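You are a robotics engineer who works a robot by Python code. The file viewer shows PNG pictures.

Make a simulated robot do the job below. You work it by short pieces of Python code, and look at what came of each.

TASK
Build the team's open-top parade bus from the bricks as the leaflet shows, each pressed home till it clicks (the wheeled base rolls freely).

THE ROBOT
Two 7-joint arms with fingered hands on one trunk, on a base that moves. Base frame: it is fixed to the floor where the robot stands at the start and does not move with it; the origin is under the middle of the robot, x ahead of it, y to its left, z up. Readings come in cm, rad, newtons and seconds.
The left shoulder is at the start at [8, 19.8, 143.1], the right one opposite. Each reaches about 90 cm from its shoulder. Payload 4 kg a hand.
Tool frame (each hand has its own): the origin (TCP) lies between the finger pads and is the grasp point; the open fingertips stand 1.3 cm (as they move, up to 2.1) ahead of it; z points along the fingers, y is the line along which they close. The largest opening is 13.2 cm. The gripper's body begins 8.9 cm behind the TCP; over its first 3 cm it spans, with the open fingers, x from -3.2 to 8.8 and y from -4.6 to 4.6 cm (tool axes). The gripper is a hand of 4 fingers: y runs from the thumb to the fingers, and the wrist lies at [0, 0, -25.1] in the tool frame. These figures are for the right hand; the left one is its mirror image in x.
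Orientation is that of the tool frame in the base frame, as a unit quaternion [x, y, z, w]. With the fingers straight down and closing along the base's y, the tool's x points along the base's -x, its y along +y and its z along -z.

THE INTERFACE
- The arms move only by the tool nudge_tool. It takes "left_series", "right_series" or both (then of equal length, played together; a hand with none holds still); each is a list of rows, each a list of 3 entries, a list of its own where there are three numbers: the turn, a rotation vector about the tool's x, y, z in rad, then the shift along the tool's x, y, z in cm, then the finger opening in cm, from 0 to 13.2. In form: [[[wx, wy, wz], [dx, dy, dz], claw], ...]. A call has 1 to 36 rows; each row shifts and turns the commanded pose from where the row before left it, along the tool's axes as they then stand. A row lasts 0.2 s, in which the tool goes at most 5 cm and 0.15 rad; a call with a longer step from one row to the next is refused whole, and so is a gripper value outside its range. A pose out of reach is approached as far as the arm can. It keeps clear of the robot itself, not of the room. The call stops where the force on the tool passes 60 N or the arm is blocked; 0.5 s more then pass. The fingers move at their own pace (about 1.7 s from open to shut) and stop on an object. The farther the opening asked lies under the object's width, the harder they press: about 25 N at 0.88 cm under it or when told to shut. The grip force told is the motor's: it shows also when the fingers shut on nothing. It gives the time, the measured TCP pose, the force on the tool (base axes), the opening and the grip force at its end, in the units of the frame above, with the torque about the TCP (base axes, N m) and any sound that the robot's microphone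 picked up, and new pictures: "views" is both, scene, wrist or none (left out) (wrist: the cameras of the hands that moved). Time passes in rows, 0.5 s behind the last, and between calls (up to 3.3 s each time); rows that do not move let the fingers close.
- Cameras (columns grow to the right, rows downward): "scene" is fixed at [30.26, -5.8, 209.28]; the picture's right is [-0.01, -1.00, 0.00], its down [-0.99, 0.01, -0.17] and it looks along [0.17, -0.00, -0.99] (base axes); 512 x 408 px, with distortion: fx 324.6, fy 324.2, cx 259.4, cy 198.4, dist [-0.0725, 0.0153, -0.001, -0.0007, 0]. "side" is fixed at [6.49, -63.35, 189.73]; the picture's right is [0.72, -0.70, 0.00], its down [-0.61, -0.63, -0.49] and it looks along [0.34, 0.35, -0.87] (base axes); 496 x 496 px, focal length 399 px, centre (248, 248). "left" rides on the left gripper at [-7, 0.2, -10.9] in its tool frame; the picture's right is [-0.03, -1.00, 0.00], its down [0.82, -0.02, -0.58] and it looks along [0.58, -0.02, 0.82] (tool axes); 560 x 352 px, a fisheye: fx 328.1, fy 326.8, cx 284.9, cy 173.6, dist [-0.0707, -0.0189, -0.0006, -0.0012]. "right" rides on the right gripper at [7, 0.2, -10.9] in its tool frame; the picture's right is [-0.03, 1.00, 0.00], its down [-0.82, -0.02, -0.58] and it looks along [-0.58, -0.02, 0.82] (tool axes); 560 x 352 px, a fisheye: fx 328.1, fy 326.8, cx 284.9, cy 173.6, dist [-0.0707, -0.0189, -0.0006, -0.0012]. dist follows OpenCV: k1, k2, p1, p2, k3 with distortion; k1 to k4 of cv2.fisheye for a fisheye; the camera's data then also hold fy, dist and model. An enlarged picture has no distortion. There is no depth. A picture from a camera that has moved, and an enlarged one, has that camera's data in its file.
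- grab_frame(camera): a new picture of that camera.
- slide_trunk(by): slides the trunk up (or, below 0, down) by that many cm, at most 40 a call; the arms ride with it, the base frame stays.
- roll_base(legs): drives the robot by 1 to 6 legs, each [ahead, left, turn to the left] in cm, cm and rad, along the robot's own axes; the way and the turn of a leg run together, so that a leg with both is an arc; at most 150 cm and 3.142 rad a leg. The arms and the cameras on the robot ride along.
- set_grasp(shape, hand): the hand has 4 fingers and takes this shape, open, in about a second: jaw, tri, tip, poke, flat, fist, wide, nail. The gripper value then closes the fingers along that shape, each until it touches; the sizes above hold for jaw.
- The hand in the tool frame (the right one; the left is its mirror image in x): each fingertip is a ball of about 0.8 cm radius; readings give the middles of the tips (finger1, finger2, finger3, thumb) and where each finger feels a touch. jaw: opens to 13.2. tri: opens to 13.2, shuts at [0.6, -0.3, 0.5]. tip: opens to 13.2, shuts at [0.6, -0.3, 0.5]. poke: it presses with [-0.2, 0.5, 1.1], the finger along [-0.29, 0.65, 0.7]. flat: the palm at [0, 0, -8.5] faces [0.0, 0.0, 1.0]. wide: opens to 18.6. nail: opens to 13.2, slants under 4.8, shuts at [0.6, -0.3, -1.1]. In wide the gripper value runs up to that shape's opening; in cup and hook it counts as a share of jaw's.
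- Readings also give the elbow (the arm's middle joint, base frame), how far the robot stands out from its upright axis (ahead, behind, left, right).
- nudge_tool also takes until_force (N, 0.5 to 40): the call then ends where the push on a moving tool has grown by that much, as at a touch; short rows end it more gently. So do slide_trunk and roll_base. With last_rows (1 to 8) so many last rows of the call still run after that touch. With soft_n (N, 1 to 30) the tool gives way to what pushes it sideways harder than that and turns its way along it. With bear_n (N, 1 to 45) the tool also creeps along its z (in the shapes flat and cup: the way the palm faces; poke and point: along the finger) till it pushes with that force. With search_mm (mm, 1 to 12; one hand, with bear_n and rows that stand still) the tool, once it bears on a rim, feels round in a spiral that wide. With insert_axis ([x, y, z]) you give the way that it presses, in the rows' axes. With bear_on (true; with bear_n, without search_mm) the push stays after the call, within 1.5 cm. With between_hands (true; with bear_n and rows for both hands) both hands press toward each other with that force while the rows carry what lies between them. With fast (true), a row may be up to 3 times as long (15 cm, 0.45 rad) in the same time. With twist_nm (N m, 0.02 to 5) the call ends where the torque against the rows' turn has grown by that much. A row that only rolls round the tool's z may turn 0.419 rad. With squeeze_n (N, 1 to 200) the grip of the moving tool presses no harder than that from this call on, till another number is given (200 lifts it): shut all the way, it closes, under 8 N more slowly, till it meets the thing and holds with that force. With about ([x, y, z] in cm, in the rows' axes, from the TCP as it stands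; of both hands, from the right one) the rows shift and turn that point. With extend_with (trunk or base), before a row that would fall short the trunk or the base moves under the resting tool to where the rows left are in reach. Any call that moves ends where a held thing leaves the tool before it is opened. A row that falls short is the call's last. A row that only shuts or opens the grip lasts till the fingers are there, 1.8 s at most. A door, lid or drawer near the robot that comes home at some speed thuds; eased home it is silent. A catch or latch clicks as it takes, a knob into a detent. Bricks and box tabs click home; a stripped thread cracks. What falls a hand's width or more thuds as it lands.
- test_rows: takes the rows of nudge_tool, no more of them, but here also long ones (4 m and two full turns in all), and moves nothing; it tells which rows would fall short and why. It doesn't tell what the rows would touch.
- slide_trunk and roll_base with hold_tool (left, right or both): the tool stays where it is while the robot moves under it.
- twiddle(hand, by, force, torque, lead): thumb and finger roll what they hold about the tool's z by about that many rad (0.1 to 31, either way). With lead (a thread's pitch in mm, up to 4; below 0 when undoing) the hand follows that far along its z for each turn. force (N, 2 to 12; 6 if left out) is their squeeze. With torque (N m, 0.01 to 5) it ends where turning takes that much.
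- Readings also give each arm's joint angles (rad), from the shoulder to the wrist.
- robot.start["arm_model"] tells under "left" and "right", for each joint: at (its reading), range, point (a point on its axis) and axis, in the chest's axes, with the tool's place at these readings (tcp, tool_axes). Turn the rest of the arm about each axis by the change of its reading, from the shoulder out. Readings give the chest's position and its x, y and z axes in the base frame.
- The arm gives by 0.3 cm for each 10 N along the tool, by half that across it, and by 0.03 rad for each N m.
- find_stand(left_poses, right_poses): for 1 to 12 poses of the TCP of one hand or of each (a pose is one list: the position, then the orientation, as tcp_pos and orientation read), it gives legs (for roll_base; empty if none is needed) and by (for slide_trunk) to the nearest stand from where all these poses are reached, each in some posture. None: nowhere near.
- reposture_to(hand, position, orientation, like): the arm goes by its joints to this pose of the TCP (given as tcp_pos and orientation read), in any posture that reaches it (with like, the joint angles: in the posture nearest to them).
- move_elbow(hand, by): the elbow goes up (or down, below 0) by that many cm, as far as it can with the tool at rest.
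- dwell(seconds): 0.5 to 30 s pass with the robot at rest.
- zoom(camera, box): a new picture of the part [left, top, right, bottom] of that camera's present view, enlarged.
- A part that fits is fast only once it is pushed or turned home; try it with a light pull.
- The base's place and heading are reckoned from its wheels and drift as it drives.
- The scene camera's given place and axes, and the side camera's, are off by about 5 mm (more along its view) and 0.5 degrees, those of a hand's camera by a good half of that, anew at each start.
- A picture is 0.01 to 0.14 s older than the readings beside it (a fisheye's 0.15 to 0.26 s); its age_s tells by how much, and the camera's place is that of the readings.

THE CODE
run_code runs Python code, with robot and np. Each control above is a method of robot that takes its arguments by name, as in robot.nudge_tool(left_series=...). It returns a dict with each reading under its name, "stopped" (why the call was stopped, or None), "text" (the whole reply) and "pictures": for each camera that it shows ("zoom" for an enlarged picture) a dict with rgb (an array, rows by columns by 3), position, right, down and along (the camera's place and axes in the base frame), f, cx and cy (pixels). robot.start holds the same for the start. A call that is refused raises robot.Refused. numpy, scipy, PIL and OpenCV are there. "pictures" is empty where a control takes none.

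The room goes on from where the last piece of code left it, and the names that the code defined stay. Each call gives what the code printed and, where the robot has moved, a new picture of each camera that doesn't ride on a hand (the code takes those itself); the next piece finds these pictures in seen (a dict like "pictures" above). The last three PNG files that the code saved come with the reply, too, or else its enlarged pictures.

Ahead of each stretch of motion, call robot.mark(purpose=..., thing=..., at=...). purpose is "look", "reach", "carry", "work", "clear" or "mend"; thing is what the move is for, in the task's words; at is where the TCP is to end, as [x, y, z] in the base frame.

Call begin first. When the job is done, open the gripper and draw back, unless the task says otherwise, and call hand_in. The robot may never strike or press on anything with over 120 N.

Request:
begin()

```text
The code runs in /workdir/runs/start0.
t: 0.0
left_tcp_pos: [53.86, 0.15, 99.77]
left_orientation: [0.0, 1.0, 0.0, -0.002]
left_contact_force: [0.3, 0.3, -1.5]
left_torque: [0.01, 0.02, 0.03]
left_gripper_width: 13.22
left_grasp_force: 0.0
left_shape: jaw
left_fingertips: [[-1.86, 7.34, 0.55], [1.84, 7.41, 0.49], [1.82, -7.43, 0.54], [-1.81, -7.38, 0.47]]
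left_joint angles: [-0.403, 0.483, 0.115, 1.379, 2.073, 2.604, -2.234]
left_elbow: [26.66, 11.87, 116.25]
right_tcp_pos: [22.24, -45.25, 99.72]
right_orientation: [-0.001, 1.0, 0.001, -0.001]
right_contact_force: [-0.1, 1.0, -0.2]
right_torque: [0.0, 0.03, 0.01]
right_gripper_width: 13.19
right_grasp_force: 0.1
right_shape: jaw
right_fingertips: [[1.78, 7.45, 0.57], [-1.78, 7.4, 0.51], [-1.83, -7.37, 0.55], [1.81, -7.42, 0.48]]
right_joint angles: [1.063, -0.672, 1.091, 1.566, 2.059, 2.621, -0.574]
right_elbow: [7.7, -19.24, 116.07]
trunk travel left (down, up): [-84.0, 0.0]
robot x, y, heading: [-0.48, 0.2, 0.004]
stands out: [63.4, 27.5, 28.5, 53.5]
chest position: [0.21, -0.24, 143.08]
chest axes: [[1.0, 0.0, -0.0017], [0.0, 1.0, 0.001], [0.0017, -0.001, 1.0]]
at 0 s; pictures: scene, side
```

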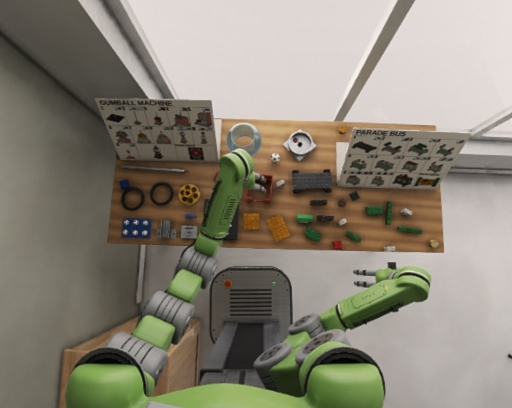

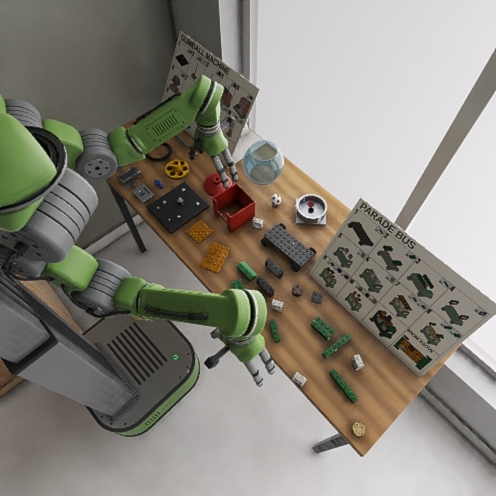

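```python
from PIL import Image
import os
def save(p,name):
    Image.fromarray(p['rgb']).save(name)
print(robot.start.keys())
r=robot.zoom(camera='side',box=[305,190,496,380]);print(r['text']); save(r['pictures']['zoom'],'a.png'); print({k:v for k,v in r['pictures']['zoom'].items() if k!='rgb'}, r['pictures']['zoom']['rgb'].shape)
r=robot.zoom(camera='scene',box=[330,120,480,200]); save(r['pictures']['zoom'],'b.png')
r=robot.zoom(camera='scene',box=[230,150,450,260]); save(r['pictures']['zoom'],'c.png')
```

```text
dict_keys(['stopped', 'text', 't', 'left_tcp_pos', 'left_orientation', 'left_contact_force', 'left_torque', 'left_gripper_width', 'left_grasp_force', 'left_shape', 'left_fingertips', 'left_joint angles', 'left_elbow', 'right_tcp_pos', 'right_orientation', 'right_contact_force', 'right_torque', 'right_gripper_width', 'right_grasp_force', 'right_shape', 'right_fingertips', 'right_joint angles', 'right_elbow', 'trunk travel left (down, up)', 'robot x, y, heading', 'stands out', 'chest position', 'chest axes', 'pictures', 'arm_model'])
2.60 times; it has an f, cx and cy of its own
{'position': array([  6.49, -63.35, 189.73]), 'right': array([ 0.7185, -0.6955,  0.    ]), 'down': array([-0.6051, -0.6251, -0.493 ]), 'along': array([ 0.3429,  0.3542, -0.87  ]), 'f': 1035.2, 'cx': -148.0, 'cy': 151.9, 'age_s': 0.1} (496, 496, 3)
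at 0 s; pictures: a.png, b.png, c.png
```

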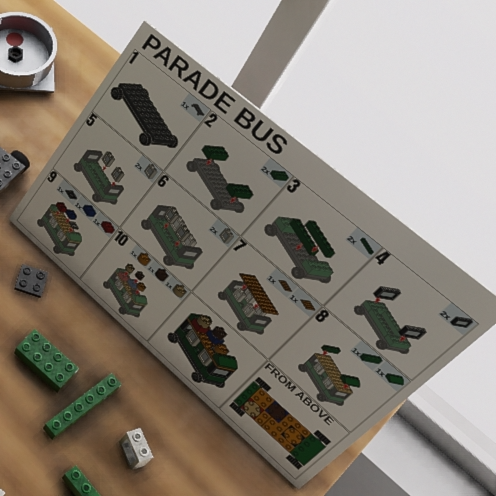

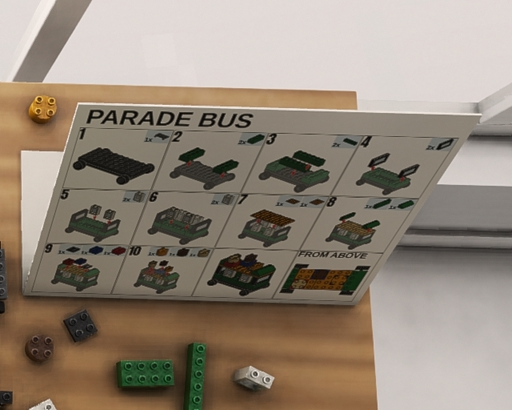

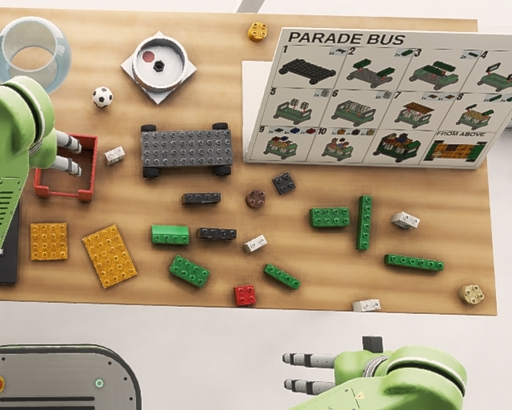

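```python
import cv2
def mosaic(cam,box,tile,step=None):
    # take zoom tiles, return list of pictures
    out=[]
    x0,y0,x1,y1=box; tw,th=tile
    sx,sy=step or (tw-10,th-10)
    y=y0
    while True:
        x=x0
        while True:
            r=robot.zoom(camera=cam,box=[x,y,x+tw,y+th]); out.append(r['pictures']['zoom'])
            if x+tw>=x1: break
            x=min(x+sx,x1-tw)
        if y+th>=y1: break
        y=min(y+sy,y1-th)
    return out
def proj(p,P):
    P=np.atleast_2d(np.asarray(P,float))-p['position']
    z=P@p['along']
    return np.stack([p['cx']+p['f']*(P@p['right'])/z,p['cy']+p['f']*(P@p['down'])/z],-1)
def ray(p,uv):
    uv=np.atleast_2d(np.asarray(uv,float))
    return p['along'][None]+((uv[:,0]-p['cx'])/p['f'])[:,None]*p['right'][None]+((uv[:,1]-p['cy'])/p['f'])[:,None]*p['down'][None]
def onz(p,uv,z):
    d=ray(p,uv); t=(z-p['position'][2])/d[:,2]
    return p['position'][None]+t[:,None]*d
def tri(obs):
    A=np.zeros((3,3));b=np.zeros(3)
    for p,uv in obs:
        d=ray(p,uv)[0]; d/=np.linalg.norm(d); M=np.eye(3)-np.outer(d,d); A+=M;b+=M@p['position']
    X=np.linalg.solve(A,b)
    return X,[ (proj(p,X)[0]-uv).round(1) for p,uv in obs]
def render(tiles,O,U,V,W,H):
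    jj,ii=np.meshgrid(np.arange(W),np.arange(H))
    P=np.asarray(O)[None]+jj.reshape(-1,1)*np.asarray(U)[None]+ii.reshape(-1,1)*np.asarray(V)[None]
    acc=np.zeros((H,W,3));ws=np.zeros((H,W))
    for p in tiles:
        uv=proj(p,P).reshape(H,W,2).astype(np.float32)
        h,w=p['rgb'].shape[:2]
        wt=np.clip(np.minimum(np.minimum(uv[...,0],w-1-uv[...,0]),np.minimum(uv[...,1],h-1-uv[...,1])),0,40)
        if wt.max()<=0: continue
        im=cv2.remap(p['rgb'],uv[...,0],uv[...,1],cv2.INTER_CUBIC,borderMode=cv2.BORDER_REPLICATE)
        acc+=im*wt[...,None];ws+=wt
    return np.clip(acc/np.maximum(ws,1e-6)[...,None],0,255).astype(np.uint8)
pa=robot.zoom(camera='side',box=[305,190,496,380])['pictures']['zoom']
pb=robot.zoom(camera='scene',box=[330,120,480,200])['pictures']['zoom']
cs=[((145,21),(78,103)),((10,224),(23,295)),((296,487),(355,304))]
C=[]
for a,b in cs:
    X,e=tri([(pa,a),(pb,b)]);print(X,e);C.append(X)
side_leaf=mosaic('side',[305,190,496,380],(82,82),(60,60))
scene_leaf=mosaic('scene',[330,120,480,200],(85,68),(50,40))
print(len(side_leaf),len(scene_leaf))
TL,BL,BR=C
W,H=1800,1250
im=render(side_leaf,TL,(BR-BL)/W,(BL-TL)/H,W,H); 
g=lambda im,gm=0.7:(255*(im/255.)**gm).astype(np.uint8)
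Image.fromarray(g(im)).save('leaf_side.png')
im2=render(scene_leaf,TL,(BR-BL)/W,(BL-TL)/H,W,H); Image.fromarray(g(im2)).save('leaf_scene.png')
```

```text
[ 71.96839622 -38.44157993 104.70994741] [array([-0.6,  0.3]), array([ 0.3, -0.6])]
[ 56.85857303 -38.15910317  78.5176108 ] [array([-0.8,  0.3]), array([ 0.4, -0.7])]
[ 54.76362155 -78.89014519  80.63435935] [array([ 0.4, -0.1]), array([-0.2,  0.3])]
9 6
at 0 s; pictures: leaf_side.png, leaf_scene.png
```

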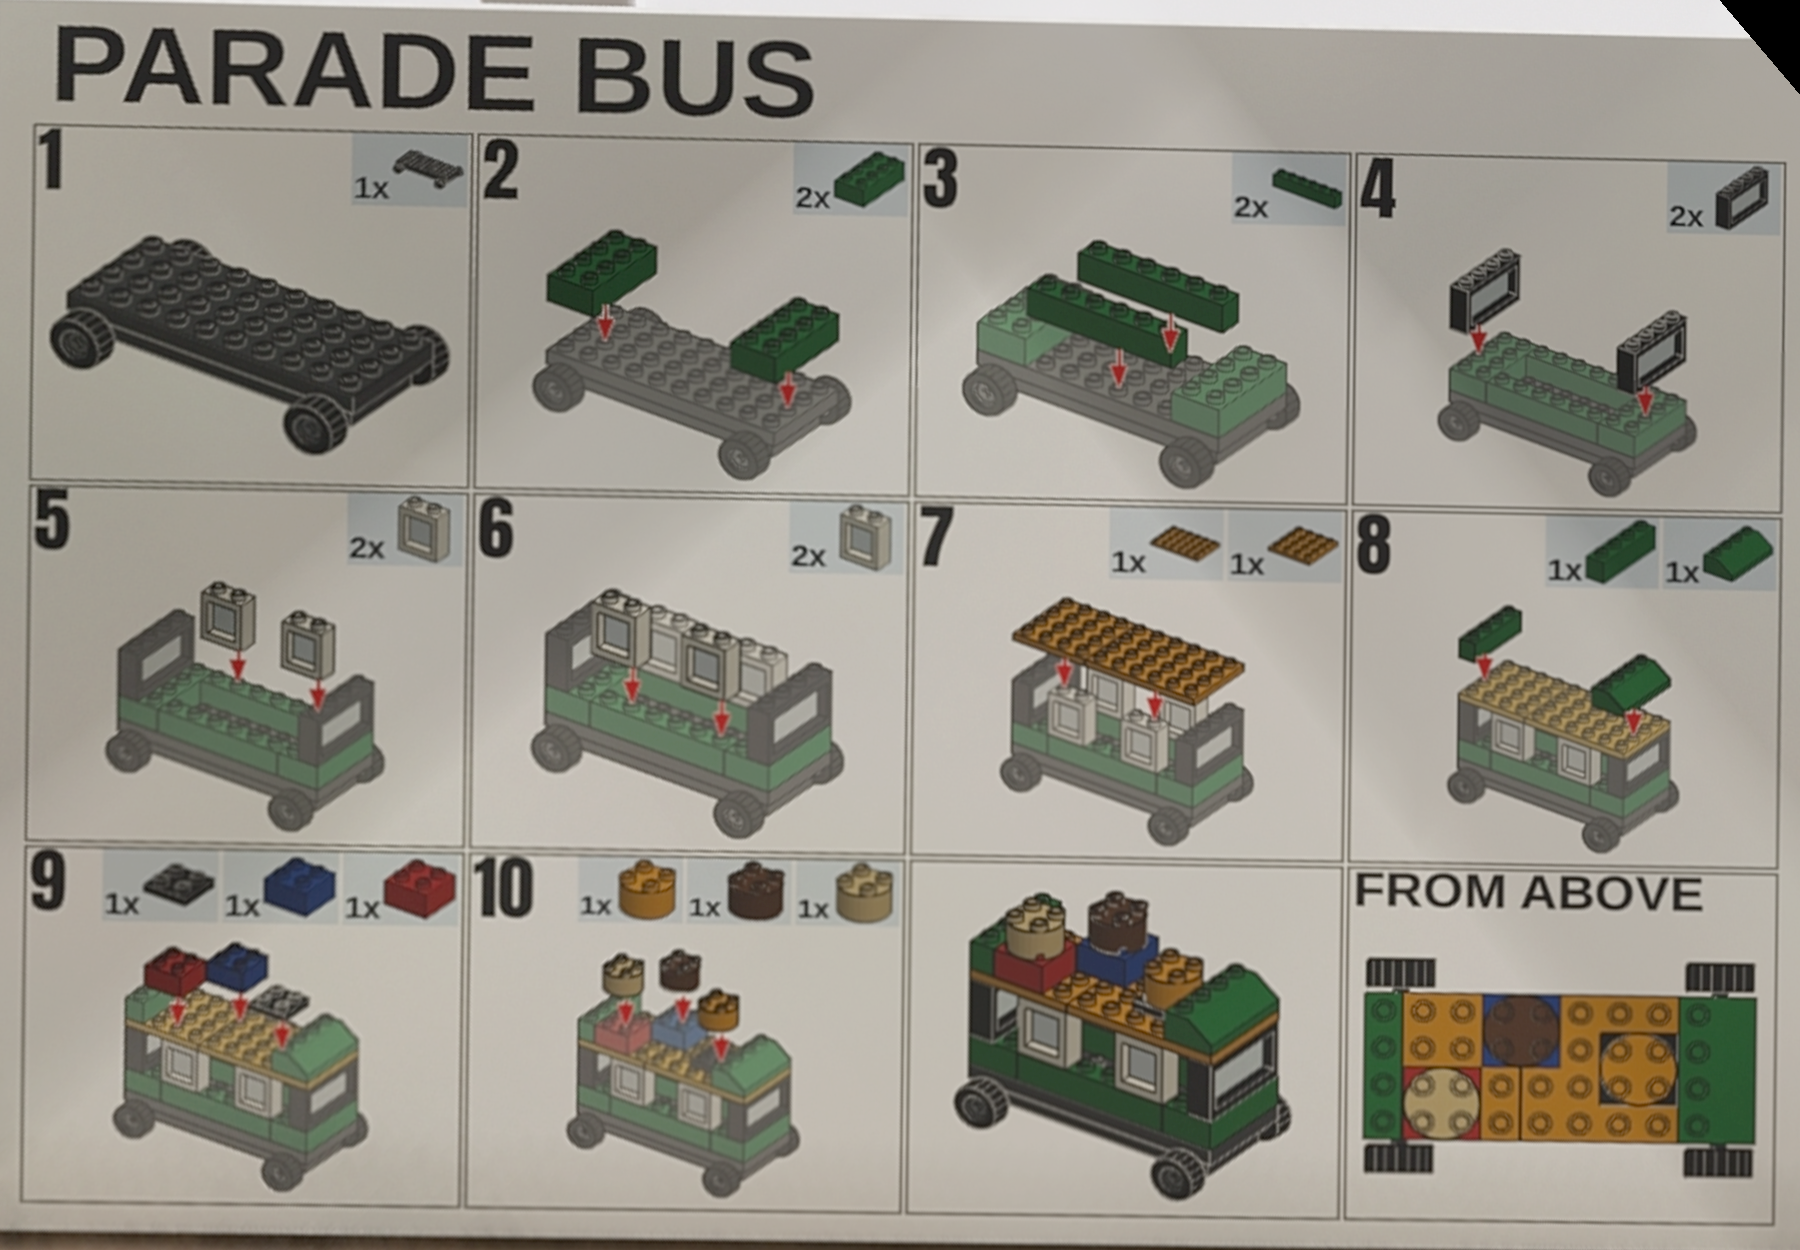

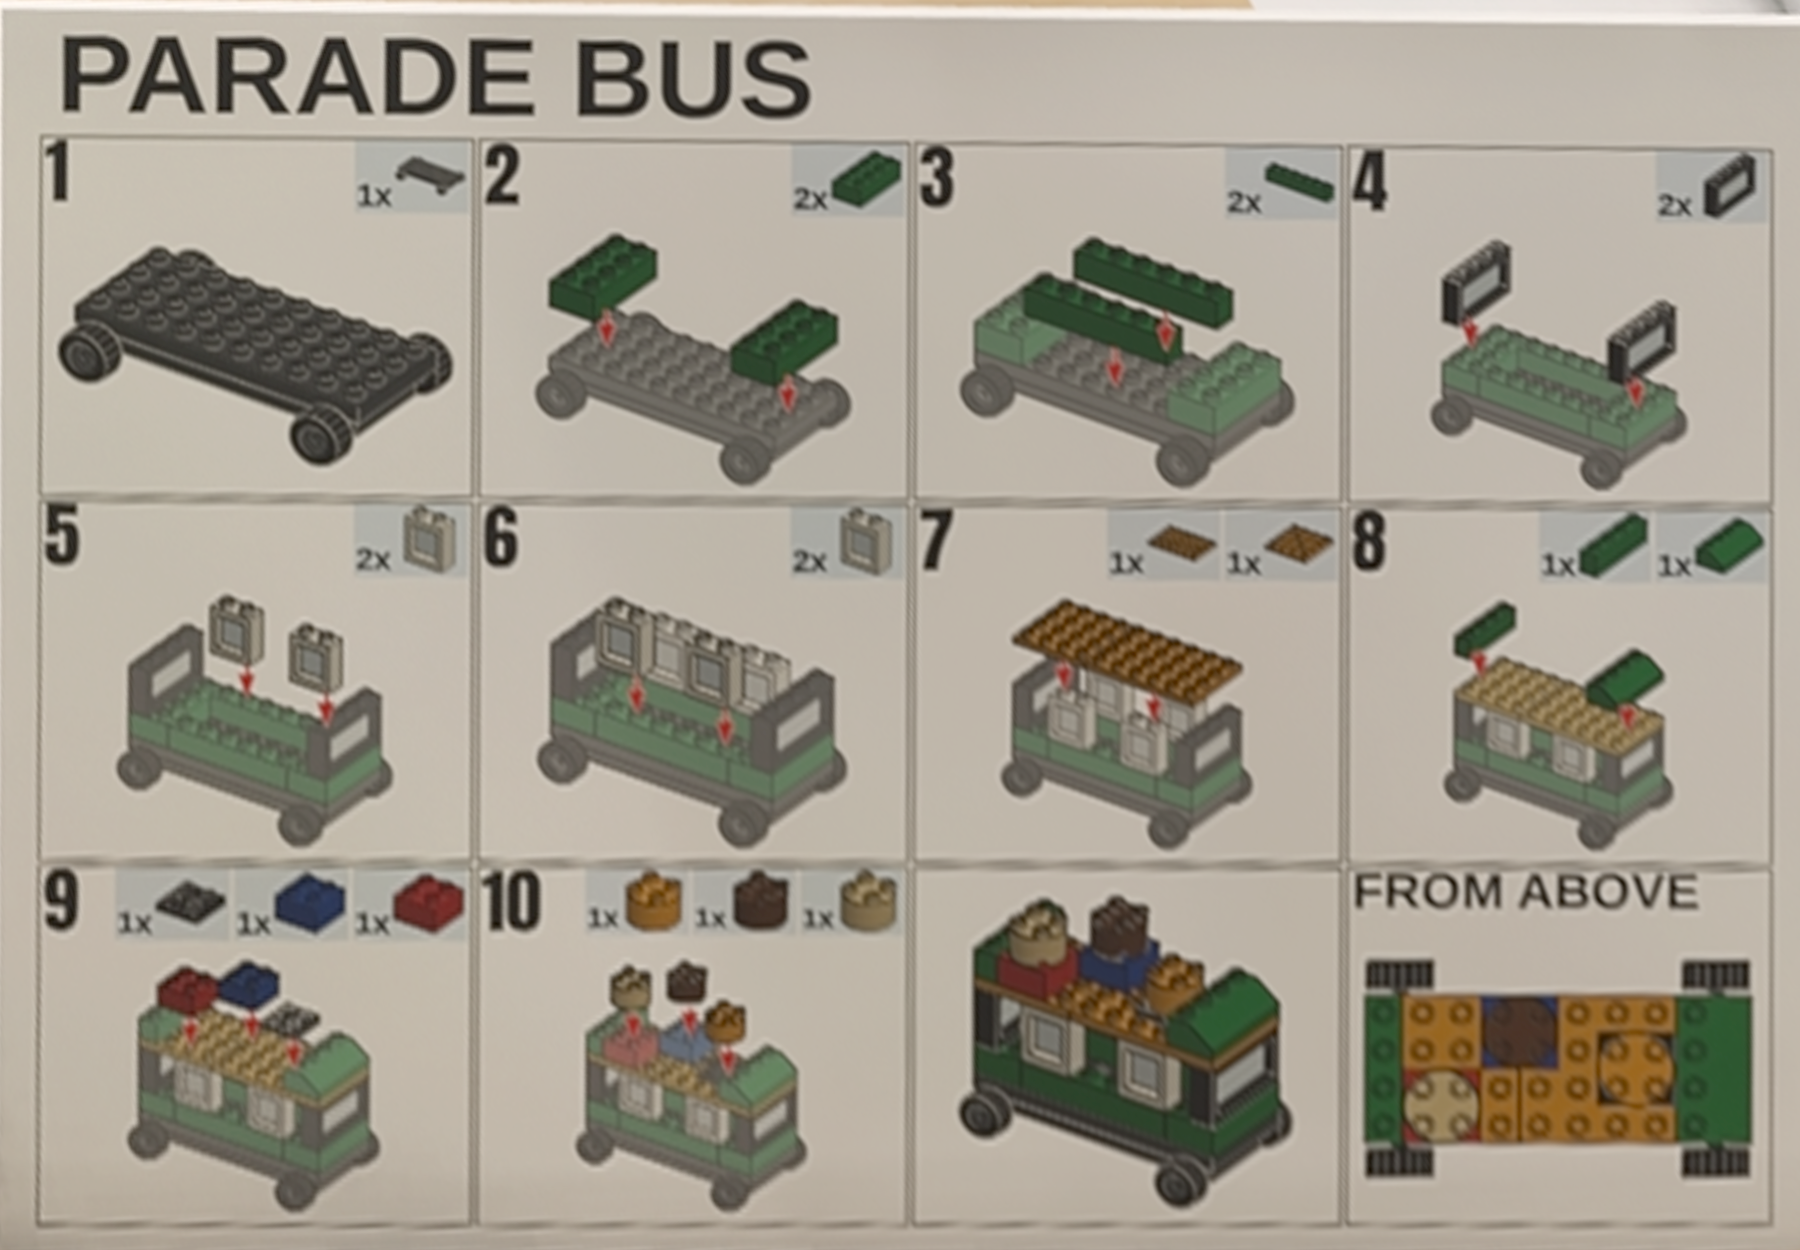

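```python
U=(BR-BL)/W; V=(BL-TL)/H
def panel(x0,y0,x1,y1,s=3,tiles=side_leaf):
    return g(render(tiles,TL+U*x0+V*y0,U/s,V/s,int((x1-x0)*s),int((y1-y0)*s)),0.6)
Image.fromarray(panel(80,560,900,850,2.2)).save('a.png')
Image.fromarray(np.hstack([panel(980,570,1300,860,3),panel(940,910,1320,1200,3)])).save('b.png')
Image.fromarray(np.hstack([panel(1420,220,1740,510,3),panel(1400,575,1720,865,3)])).save('c.png')
```

```text
at 0 s; pictures: a.png, c.png
```

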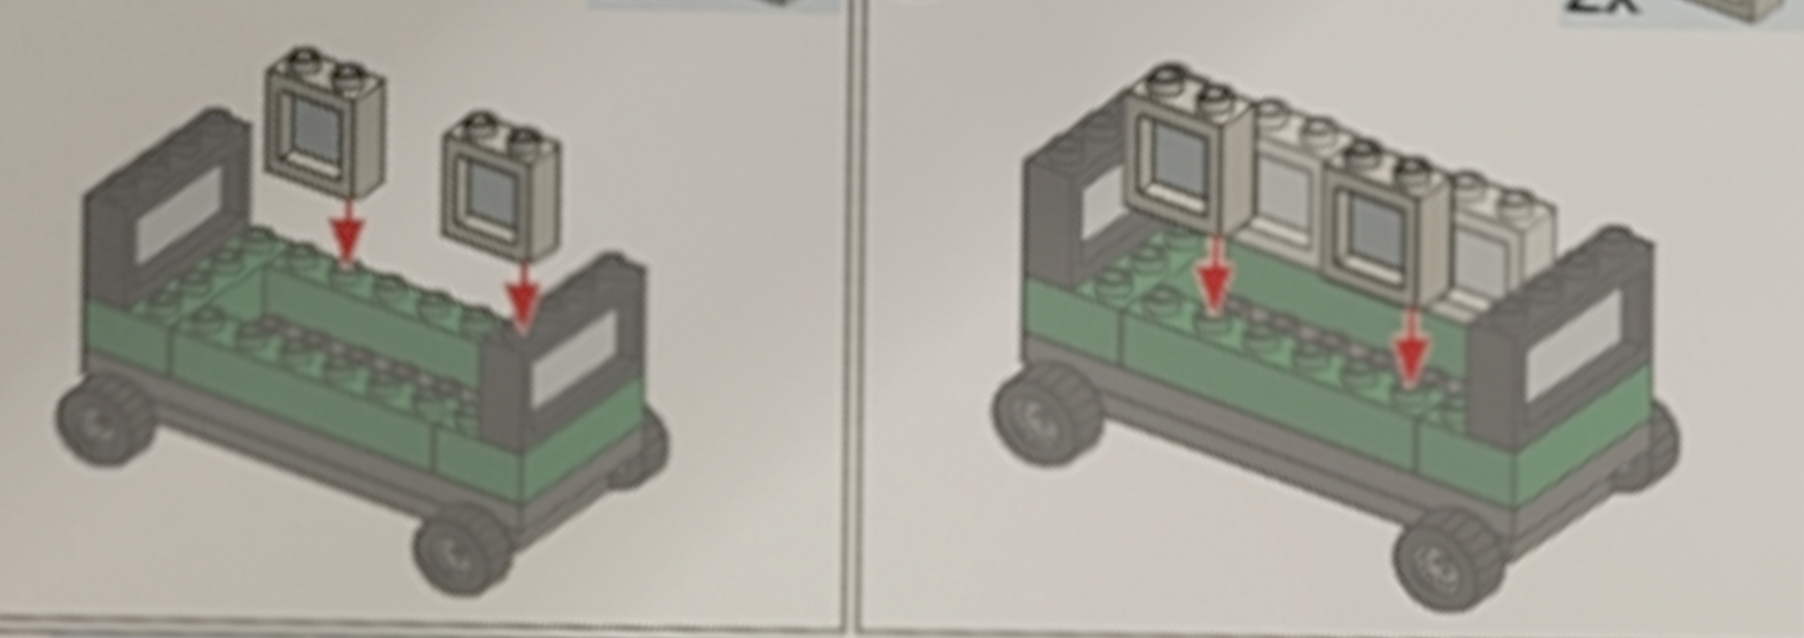

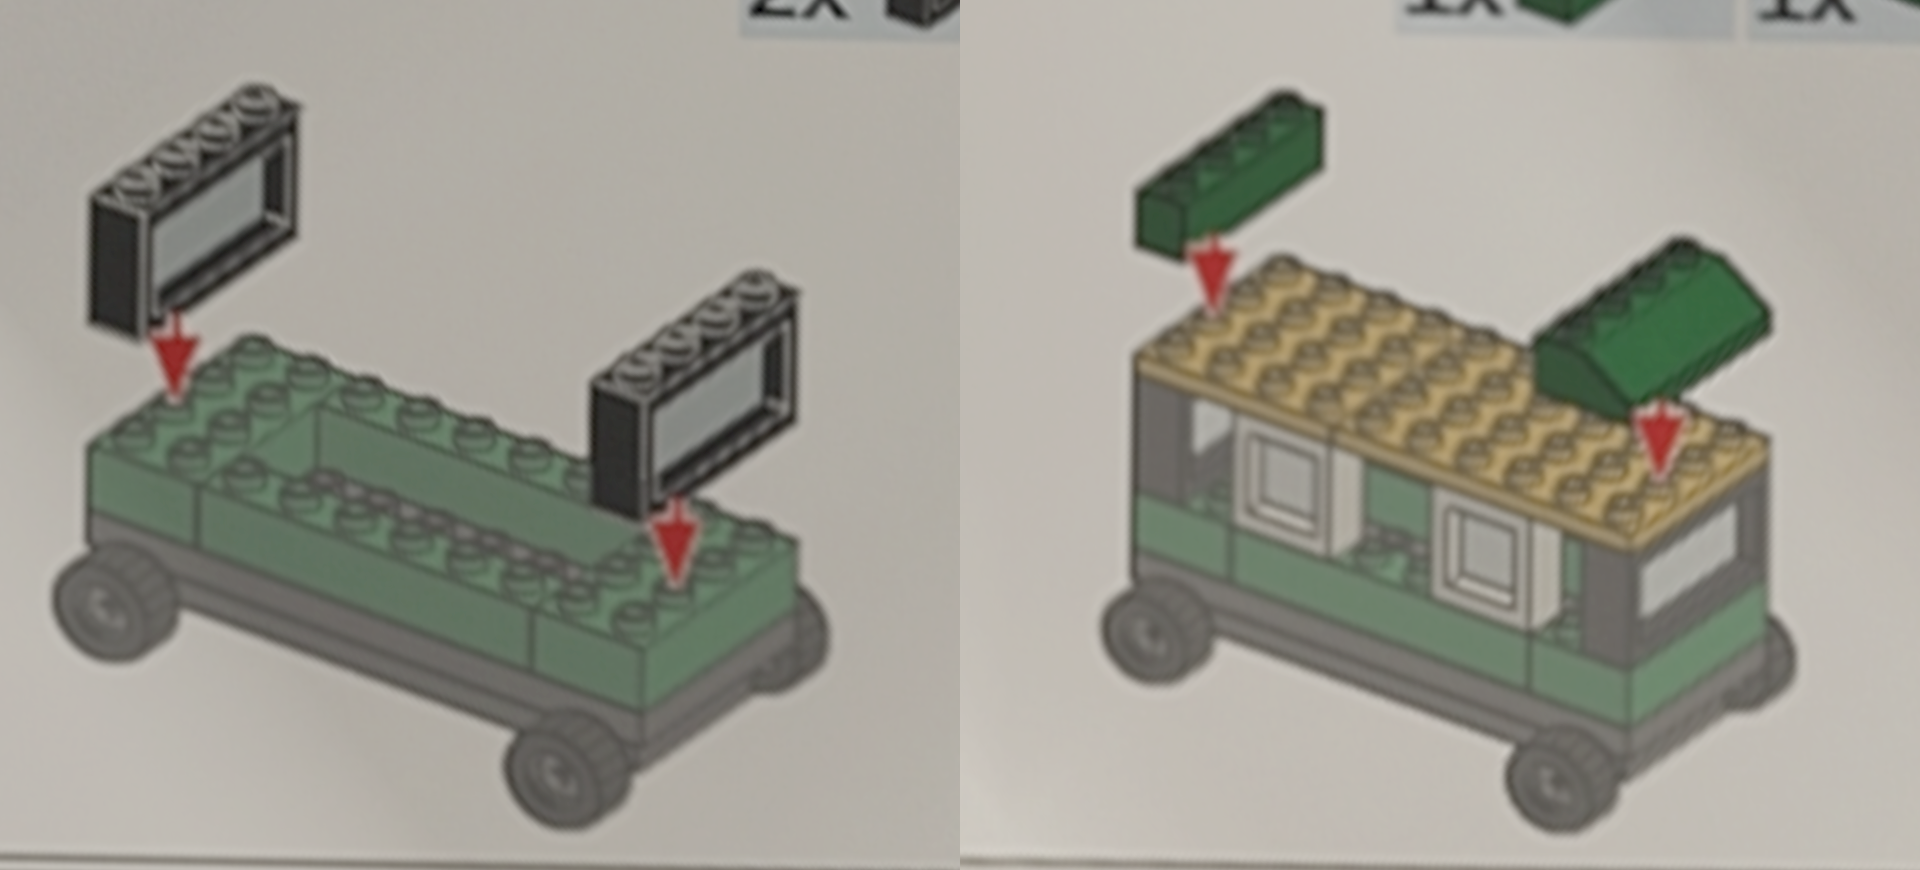

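```python
Image.fromarray(np.hstack([panel(980,570,1300,860,2.5),panel(940,910,1320,1200,2.5)])).save('b.png')
scene_t=mosaic('scene',[105,115,450,260],(85,68),(70,54))
side_t=mosaic('side',[100,130,420,460],(82,82),(68,68))
def ortho(tiles,x0,x1,y0,y1,z,s=12):
    # picture: top = x1, left = y1
    W=int((y1-y0)*s);H=int((x1-x0)*s)
    return render(tiles,[x1,y1,z],[0,-1/s,0],[-1/s,0,0],W,H)
def grid(im,x1,y1,s,step=5):
    im=im.copy();H,W=im.shape[:2]
    for x in np.arange(np.floor(x1/step)*step,x1-H/s,-step):
        i=int(round((x1-x)*s)); cv2.line(im,(0,i),(12,i),(255,0,0),1); cv2.putText(im,'%d'%x,(13,i+4),0,0.4,(255,0,0),1)
    for y in np.arange(np.floor(y1/step)*step,y1-W/s,-step):
        j=int(round((y1-y)*s)); cv2.line(im,(j,0),(j,12),(255,0,0),1); cv2.putText(im,'%d'%y,(j-10,24),0,0.4,(255,0,0),1)
    return im
Image.fromarray(grid(ortho(scene_t,25,90,-85,60,78,12),90,60,12)).save('a.png')
Image.fromarray(grid(ortho(side_t,25,90,-85,60,78,12),90,60,12)).save('c.png')
```

```text
at 0 s; pictures: b.png, a.png, c.png
```

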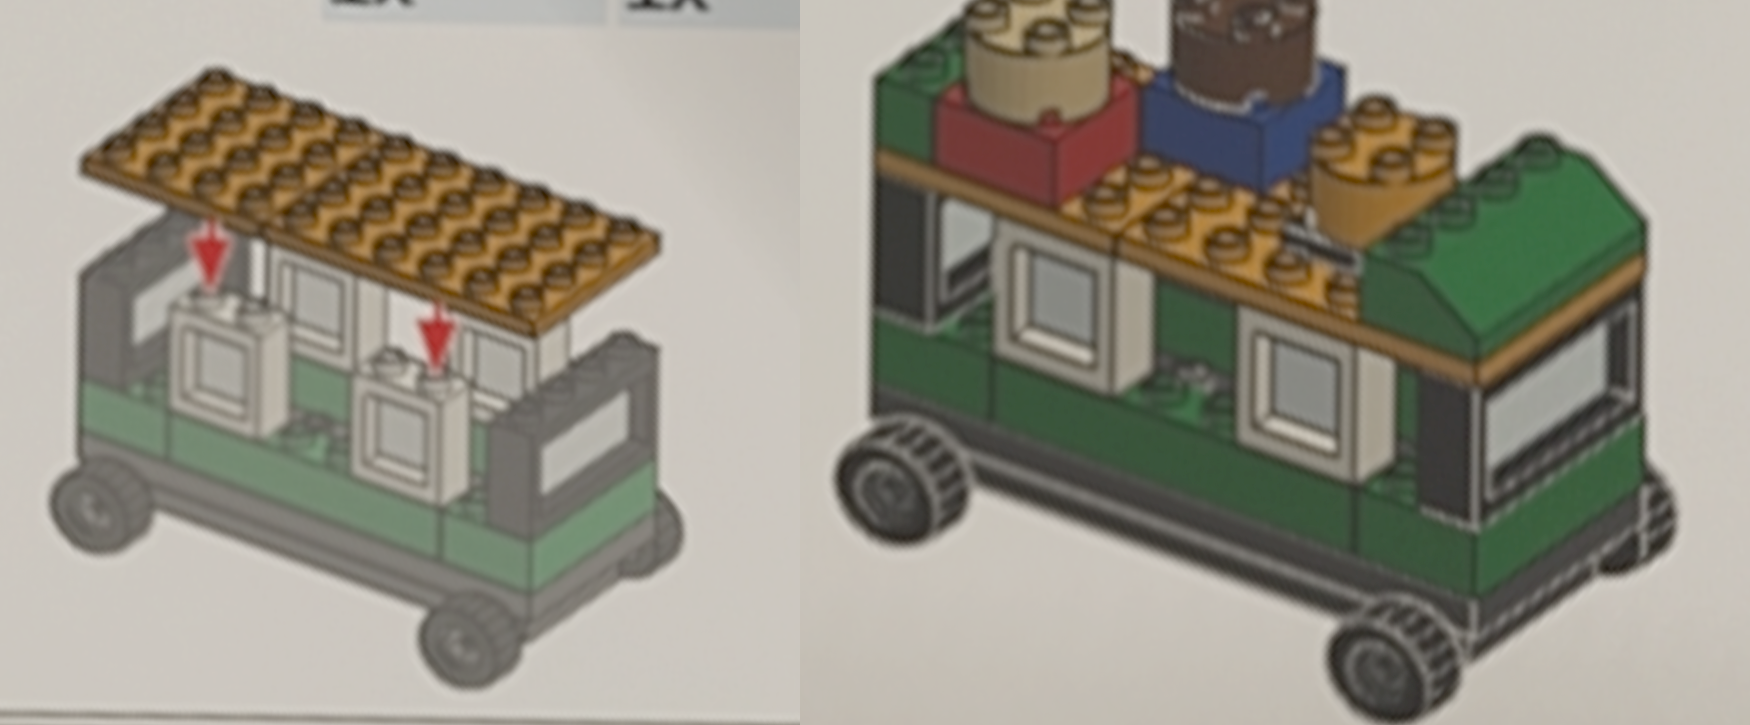

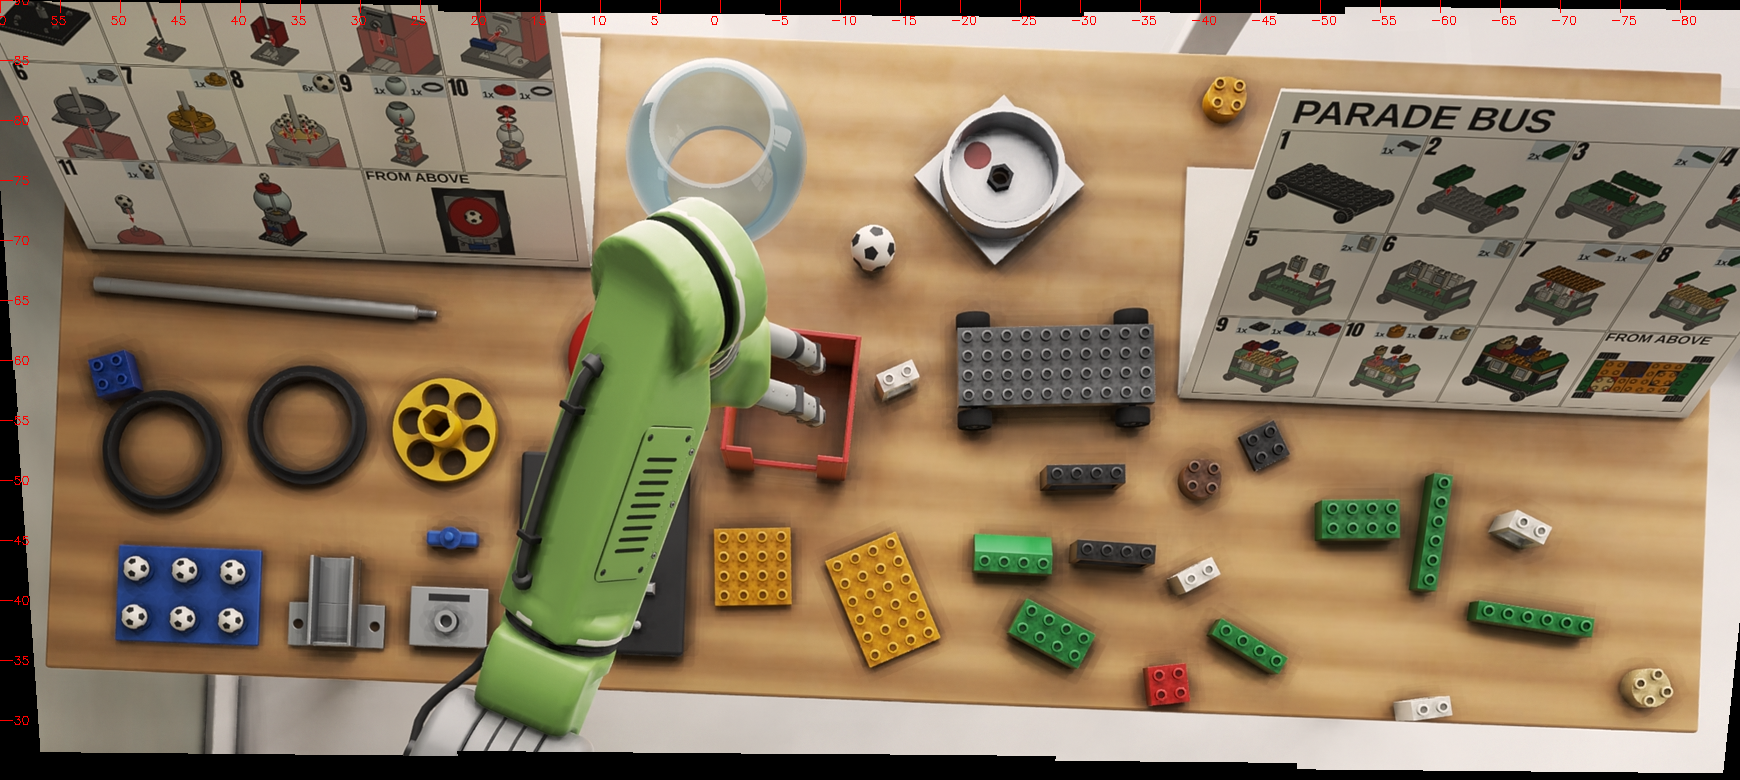

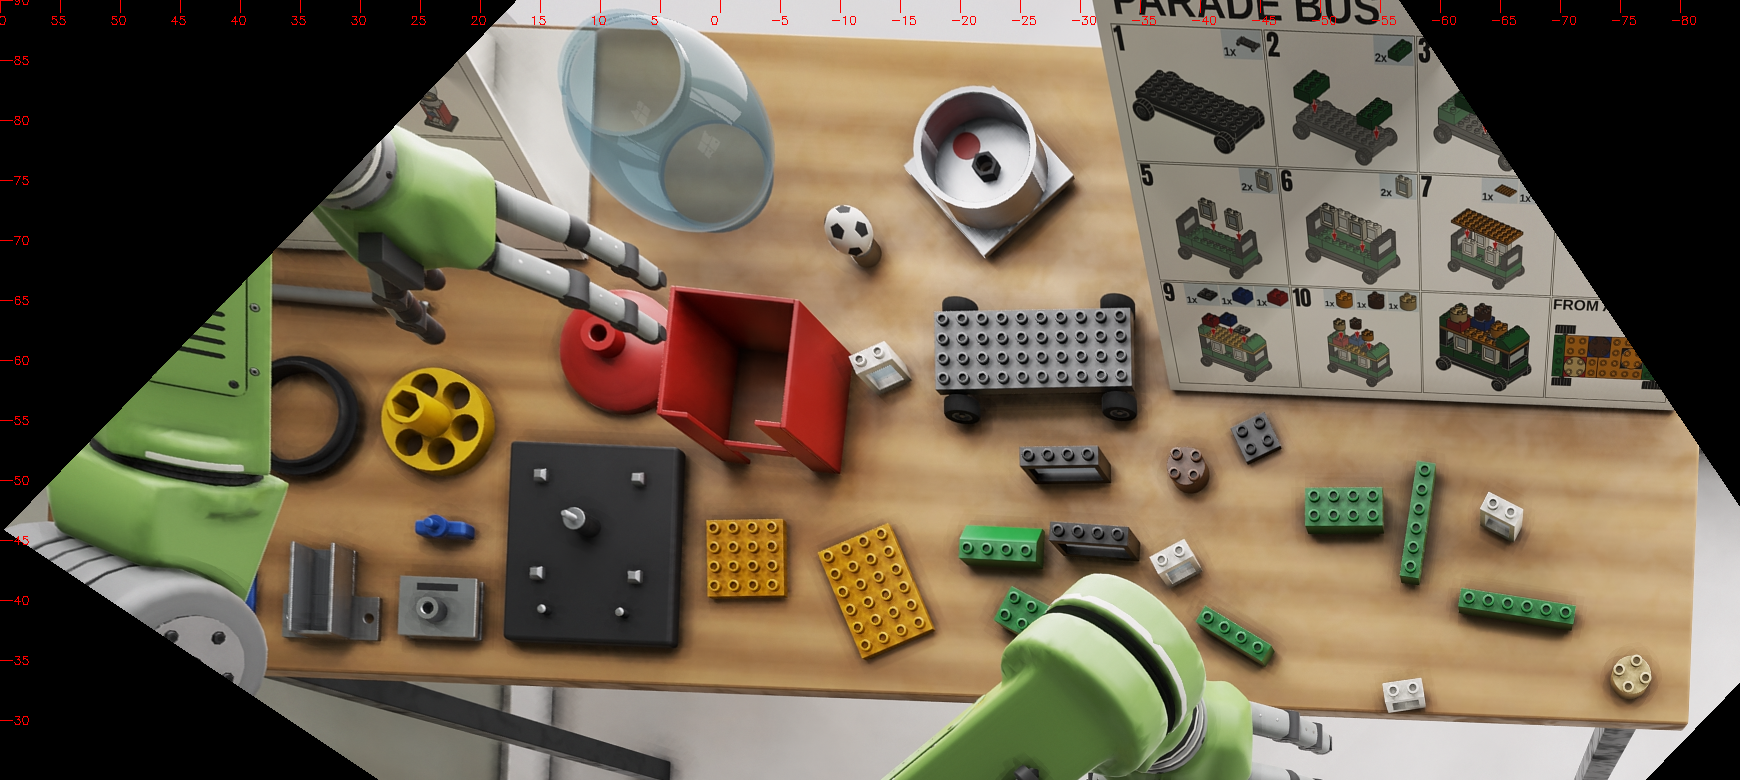

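```python
import time,json
print(robot.start['arm_model'])
rl=robot.grab_frame(camera='left'); rr=robot.grab_frame(camera='right')
print(rl['text']); print(rl.keys())
for r in (rl,rr):
    for k,p in r['pictures'].items(): print(k,{a:b for a,b in p.items() if a!='rgb'})
Image.fromarray(np.hstack([rl['pictures']['left']['rgb'],rr['pictures']['right']['rgb']])).save('a.png')
Image.fromarray(np.vstack([ortho(scene_t,50,70,-45,-8,80,40),ortho(side_t,50,70,-45,-8,80,40)])).save('b.png')
z=robot.zoom(camera='left',box=[400,100,560,200]); print({a:b for a,b in z['pictures']['zoom'].items() if a!='rgb'},z['pictures']['zoom']['rgb'].shape)
print(os.cpu_count())
```

```text
{'left': {'at': [-0.40335, 0.48328, 0.11467, 1.37829, 2.07397, 2.60386, -2.23489], 'range': [[-1.8675, 1.8675], [-1.15192, 2.16421], [-0.45379, 1.65806], [0.03491, 2.56563], [-2.86234, 2.86234], [-2.86234, 2.86234], [-3.00197, 3.00197]], 'point': [[7.74, 19.9, 10.01], [7.76, 19.89, 0.01], [14.96, 16.81, -14.85], [26.41, 11.92, -26.68], [35.97, 7.85, -26.11], [53.49, 0.37, -17.89], [53.51, 0.36, -24.89]], 'axis': [[-0.0017, 0.001, 1.0], [-0.3925, -0.9198, 0.0002], [-0.3925, -0.9198, 0.0002], [-0.3925, -0.9198, 0.0002], [-0.8445, 0.3602, -0.3963], [-0.5349, 0.6824, 0.4982], [-0.0025, 0.0009, 1.0]], 'slides': [False, False, False, False, False, False, False], 'tcp': [53.56, 0.35, -43.03], 'tool_axes': [[-1.0, 0.0, -0.0025], [0.0, 1.0, -0.0009], [0.0025, -0.0009, -1.0]]}, 'right': {'at': [1.0636, -0.67265, 1.08996, 1.56626, 2.05984, 2.62236, -0.57509], 'range': [[-1.8675, 1.8675], [-1.15192, 2.16421], [-0.45379, 1.65806], [0.03491, 2.56563], [-2.86234, 2.86234], [-2.86234, 2.86234], [-3.00197, 3.00197]], 'point': [[7.74, -19.6, 10.05], [7.76, -19.61, 0.05], [2.69, -10.48, -13.11], [7.63, -19.32, -26.98], [12.67, -28.4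, -26.35], [21.89, -45.01, -17.99], [21.91, -45.01, -24.99]], 'axis': [[0.0017, -0.001, -1.0], [-0.8741, -0.4858, -0.001], [-0.8741, -0.4858, -0.001], [-0.8741, -0.4858, -0.001], [0.4443, -0.8003, 0.4027], [0.7279, -0.4714, -0.4979], [0.0025, -0.001, -1.0]], 'slides': [False, False, False, False, False, False, False], 'tcp': [21.95, -45.03, -43.13], 'tool_axes': [[-1.0, -0.0001, -0.0025], [-0.0001, 1.0, -0.001], [0.0025, -0.001, -1.0]]}}
taken
dict_keys(['stopped', 'text', 'taken', 'pictures'])
left {'position': array([ 60.86,   0.32, 110.82]), 'right': array([ 2.560e-02, -9.997e-01,  3.000e-04]), 'down': array([-0.8155, -0.0208,  0.5783]), 'along': array([-0.5781, -0.015 , -0.8158]), 'f': 328.1, 'cx': 284.9, 'cy': 173.6, 'fy': 326.8, 'dist': array([-0.0707, -0.0189, -0.0006, -0.0012]), 'model': 'fisheye', 'age_s': 0.185}
right {'position': array([ 15.33, -44.99, 110.65]), 'right': array([0.0243, 0.9997, 0.0011]), 'down': array([ 0.8172, -0.0204,  0.576 ]), 'along': array([ 0.5759, -0.0131, -0.8175]), 'f': 328.1, 'cx': 284.9, 'cy': 173.6, 'fy': 326.8, 'dist': array([-0.0707, -0.0189, -0.0006, -0.0012]), 'model': 'fisheye', 'age_s': 0.175}
{'position': array([ 60.86,   0.32, 110.82]), 'right': array([ 2.560e-02, -9.997e-01,  3.000e-04]), 'down': array([-0.8155, -0.0208,  0.5783]), 'along': array([-0.5781, -0.015 , -0.8158]), 'f': 584.1, 'cx': -216.5, 'cy': 348.2, 'age_s': 0.185} (560, 560, 3)
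2
at 0 s; pictures: a.png, b.png
```

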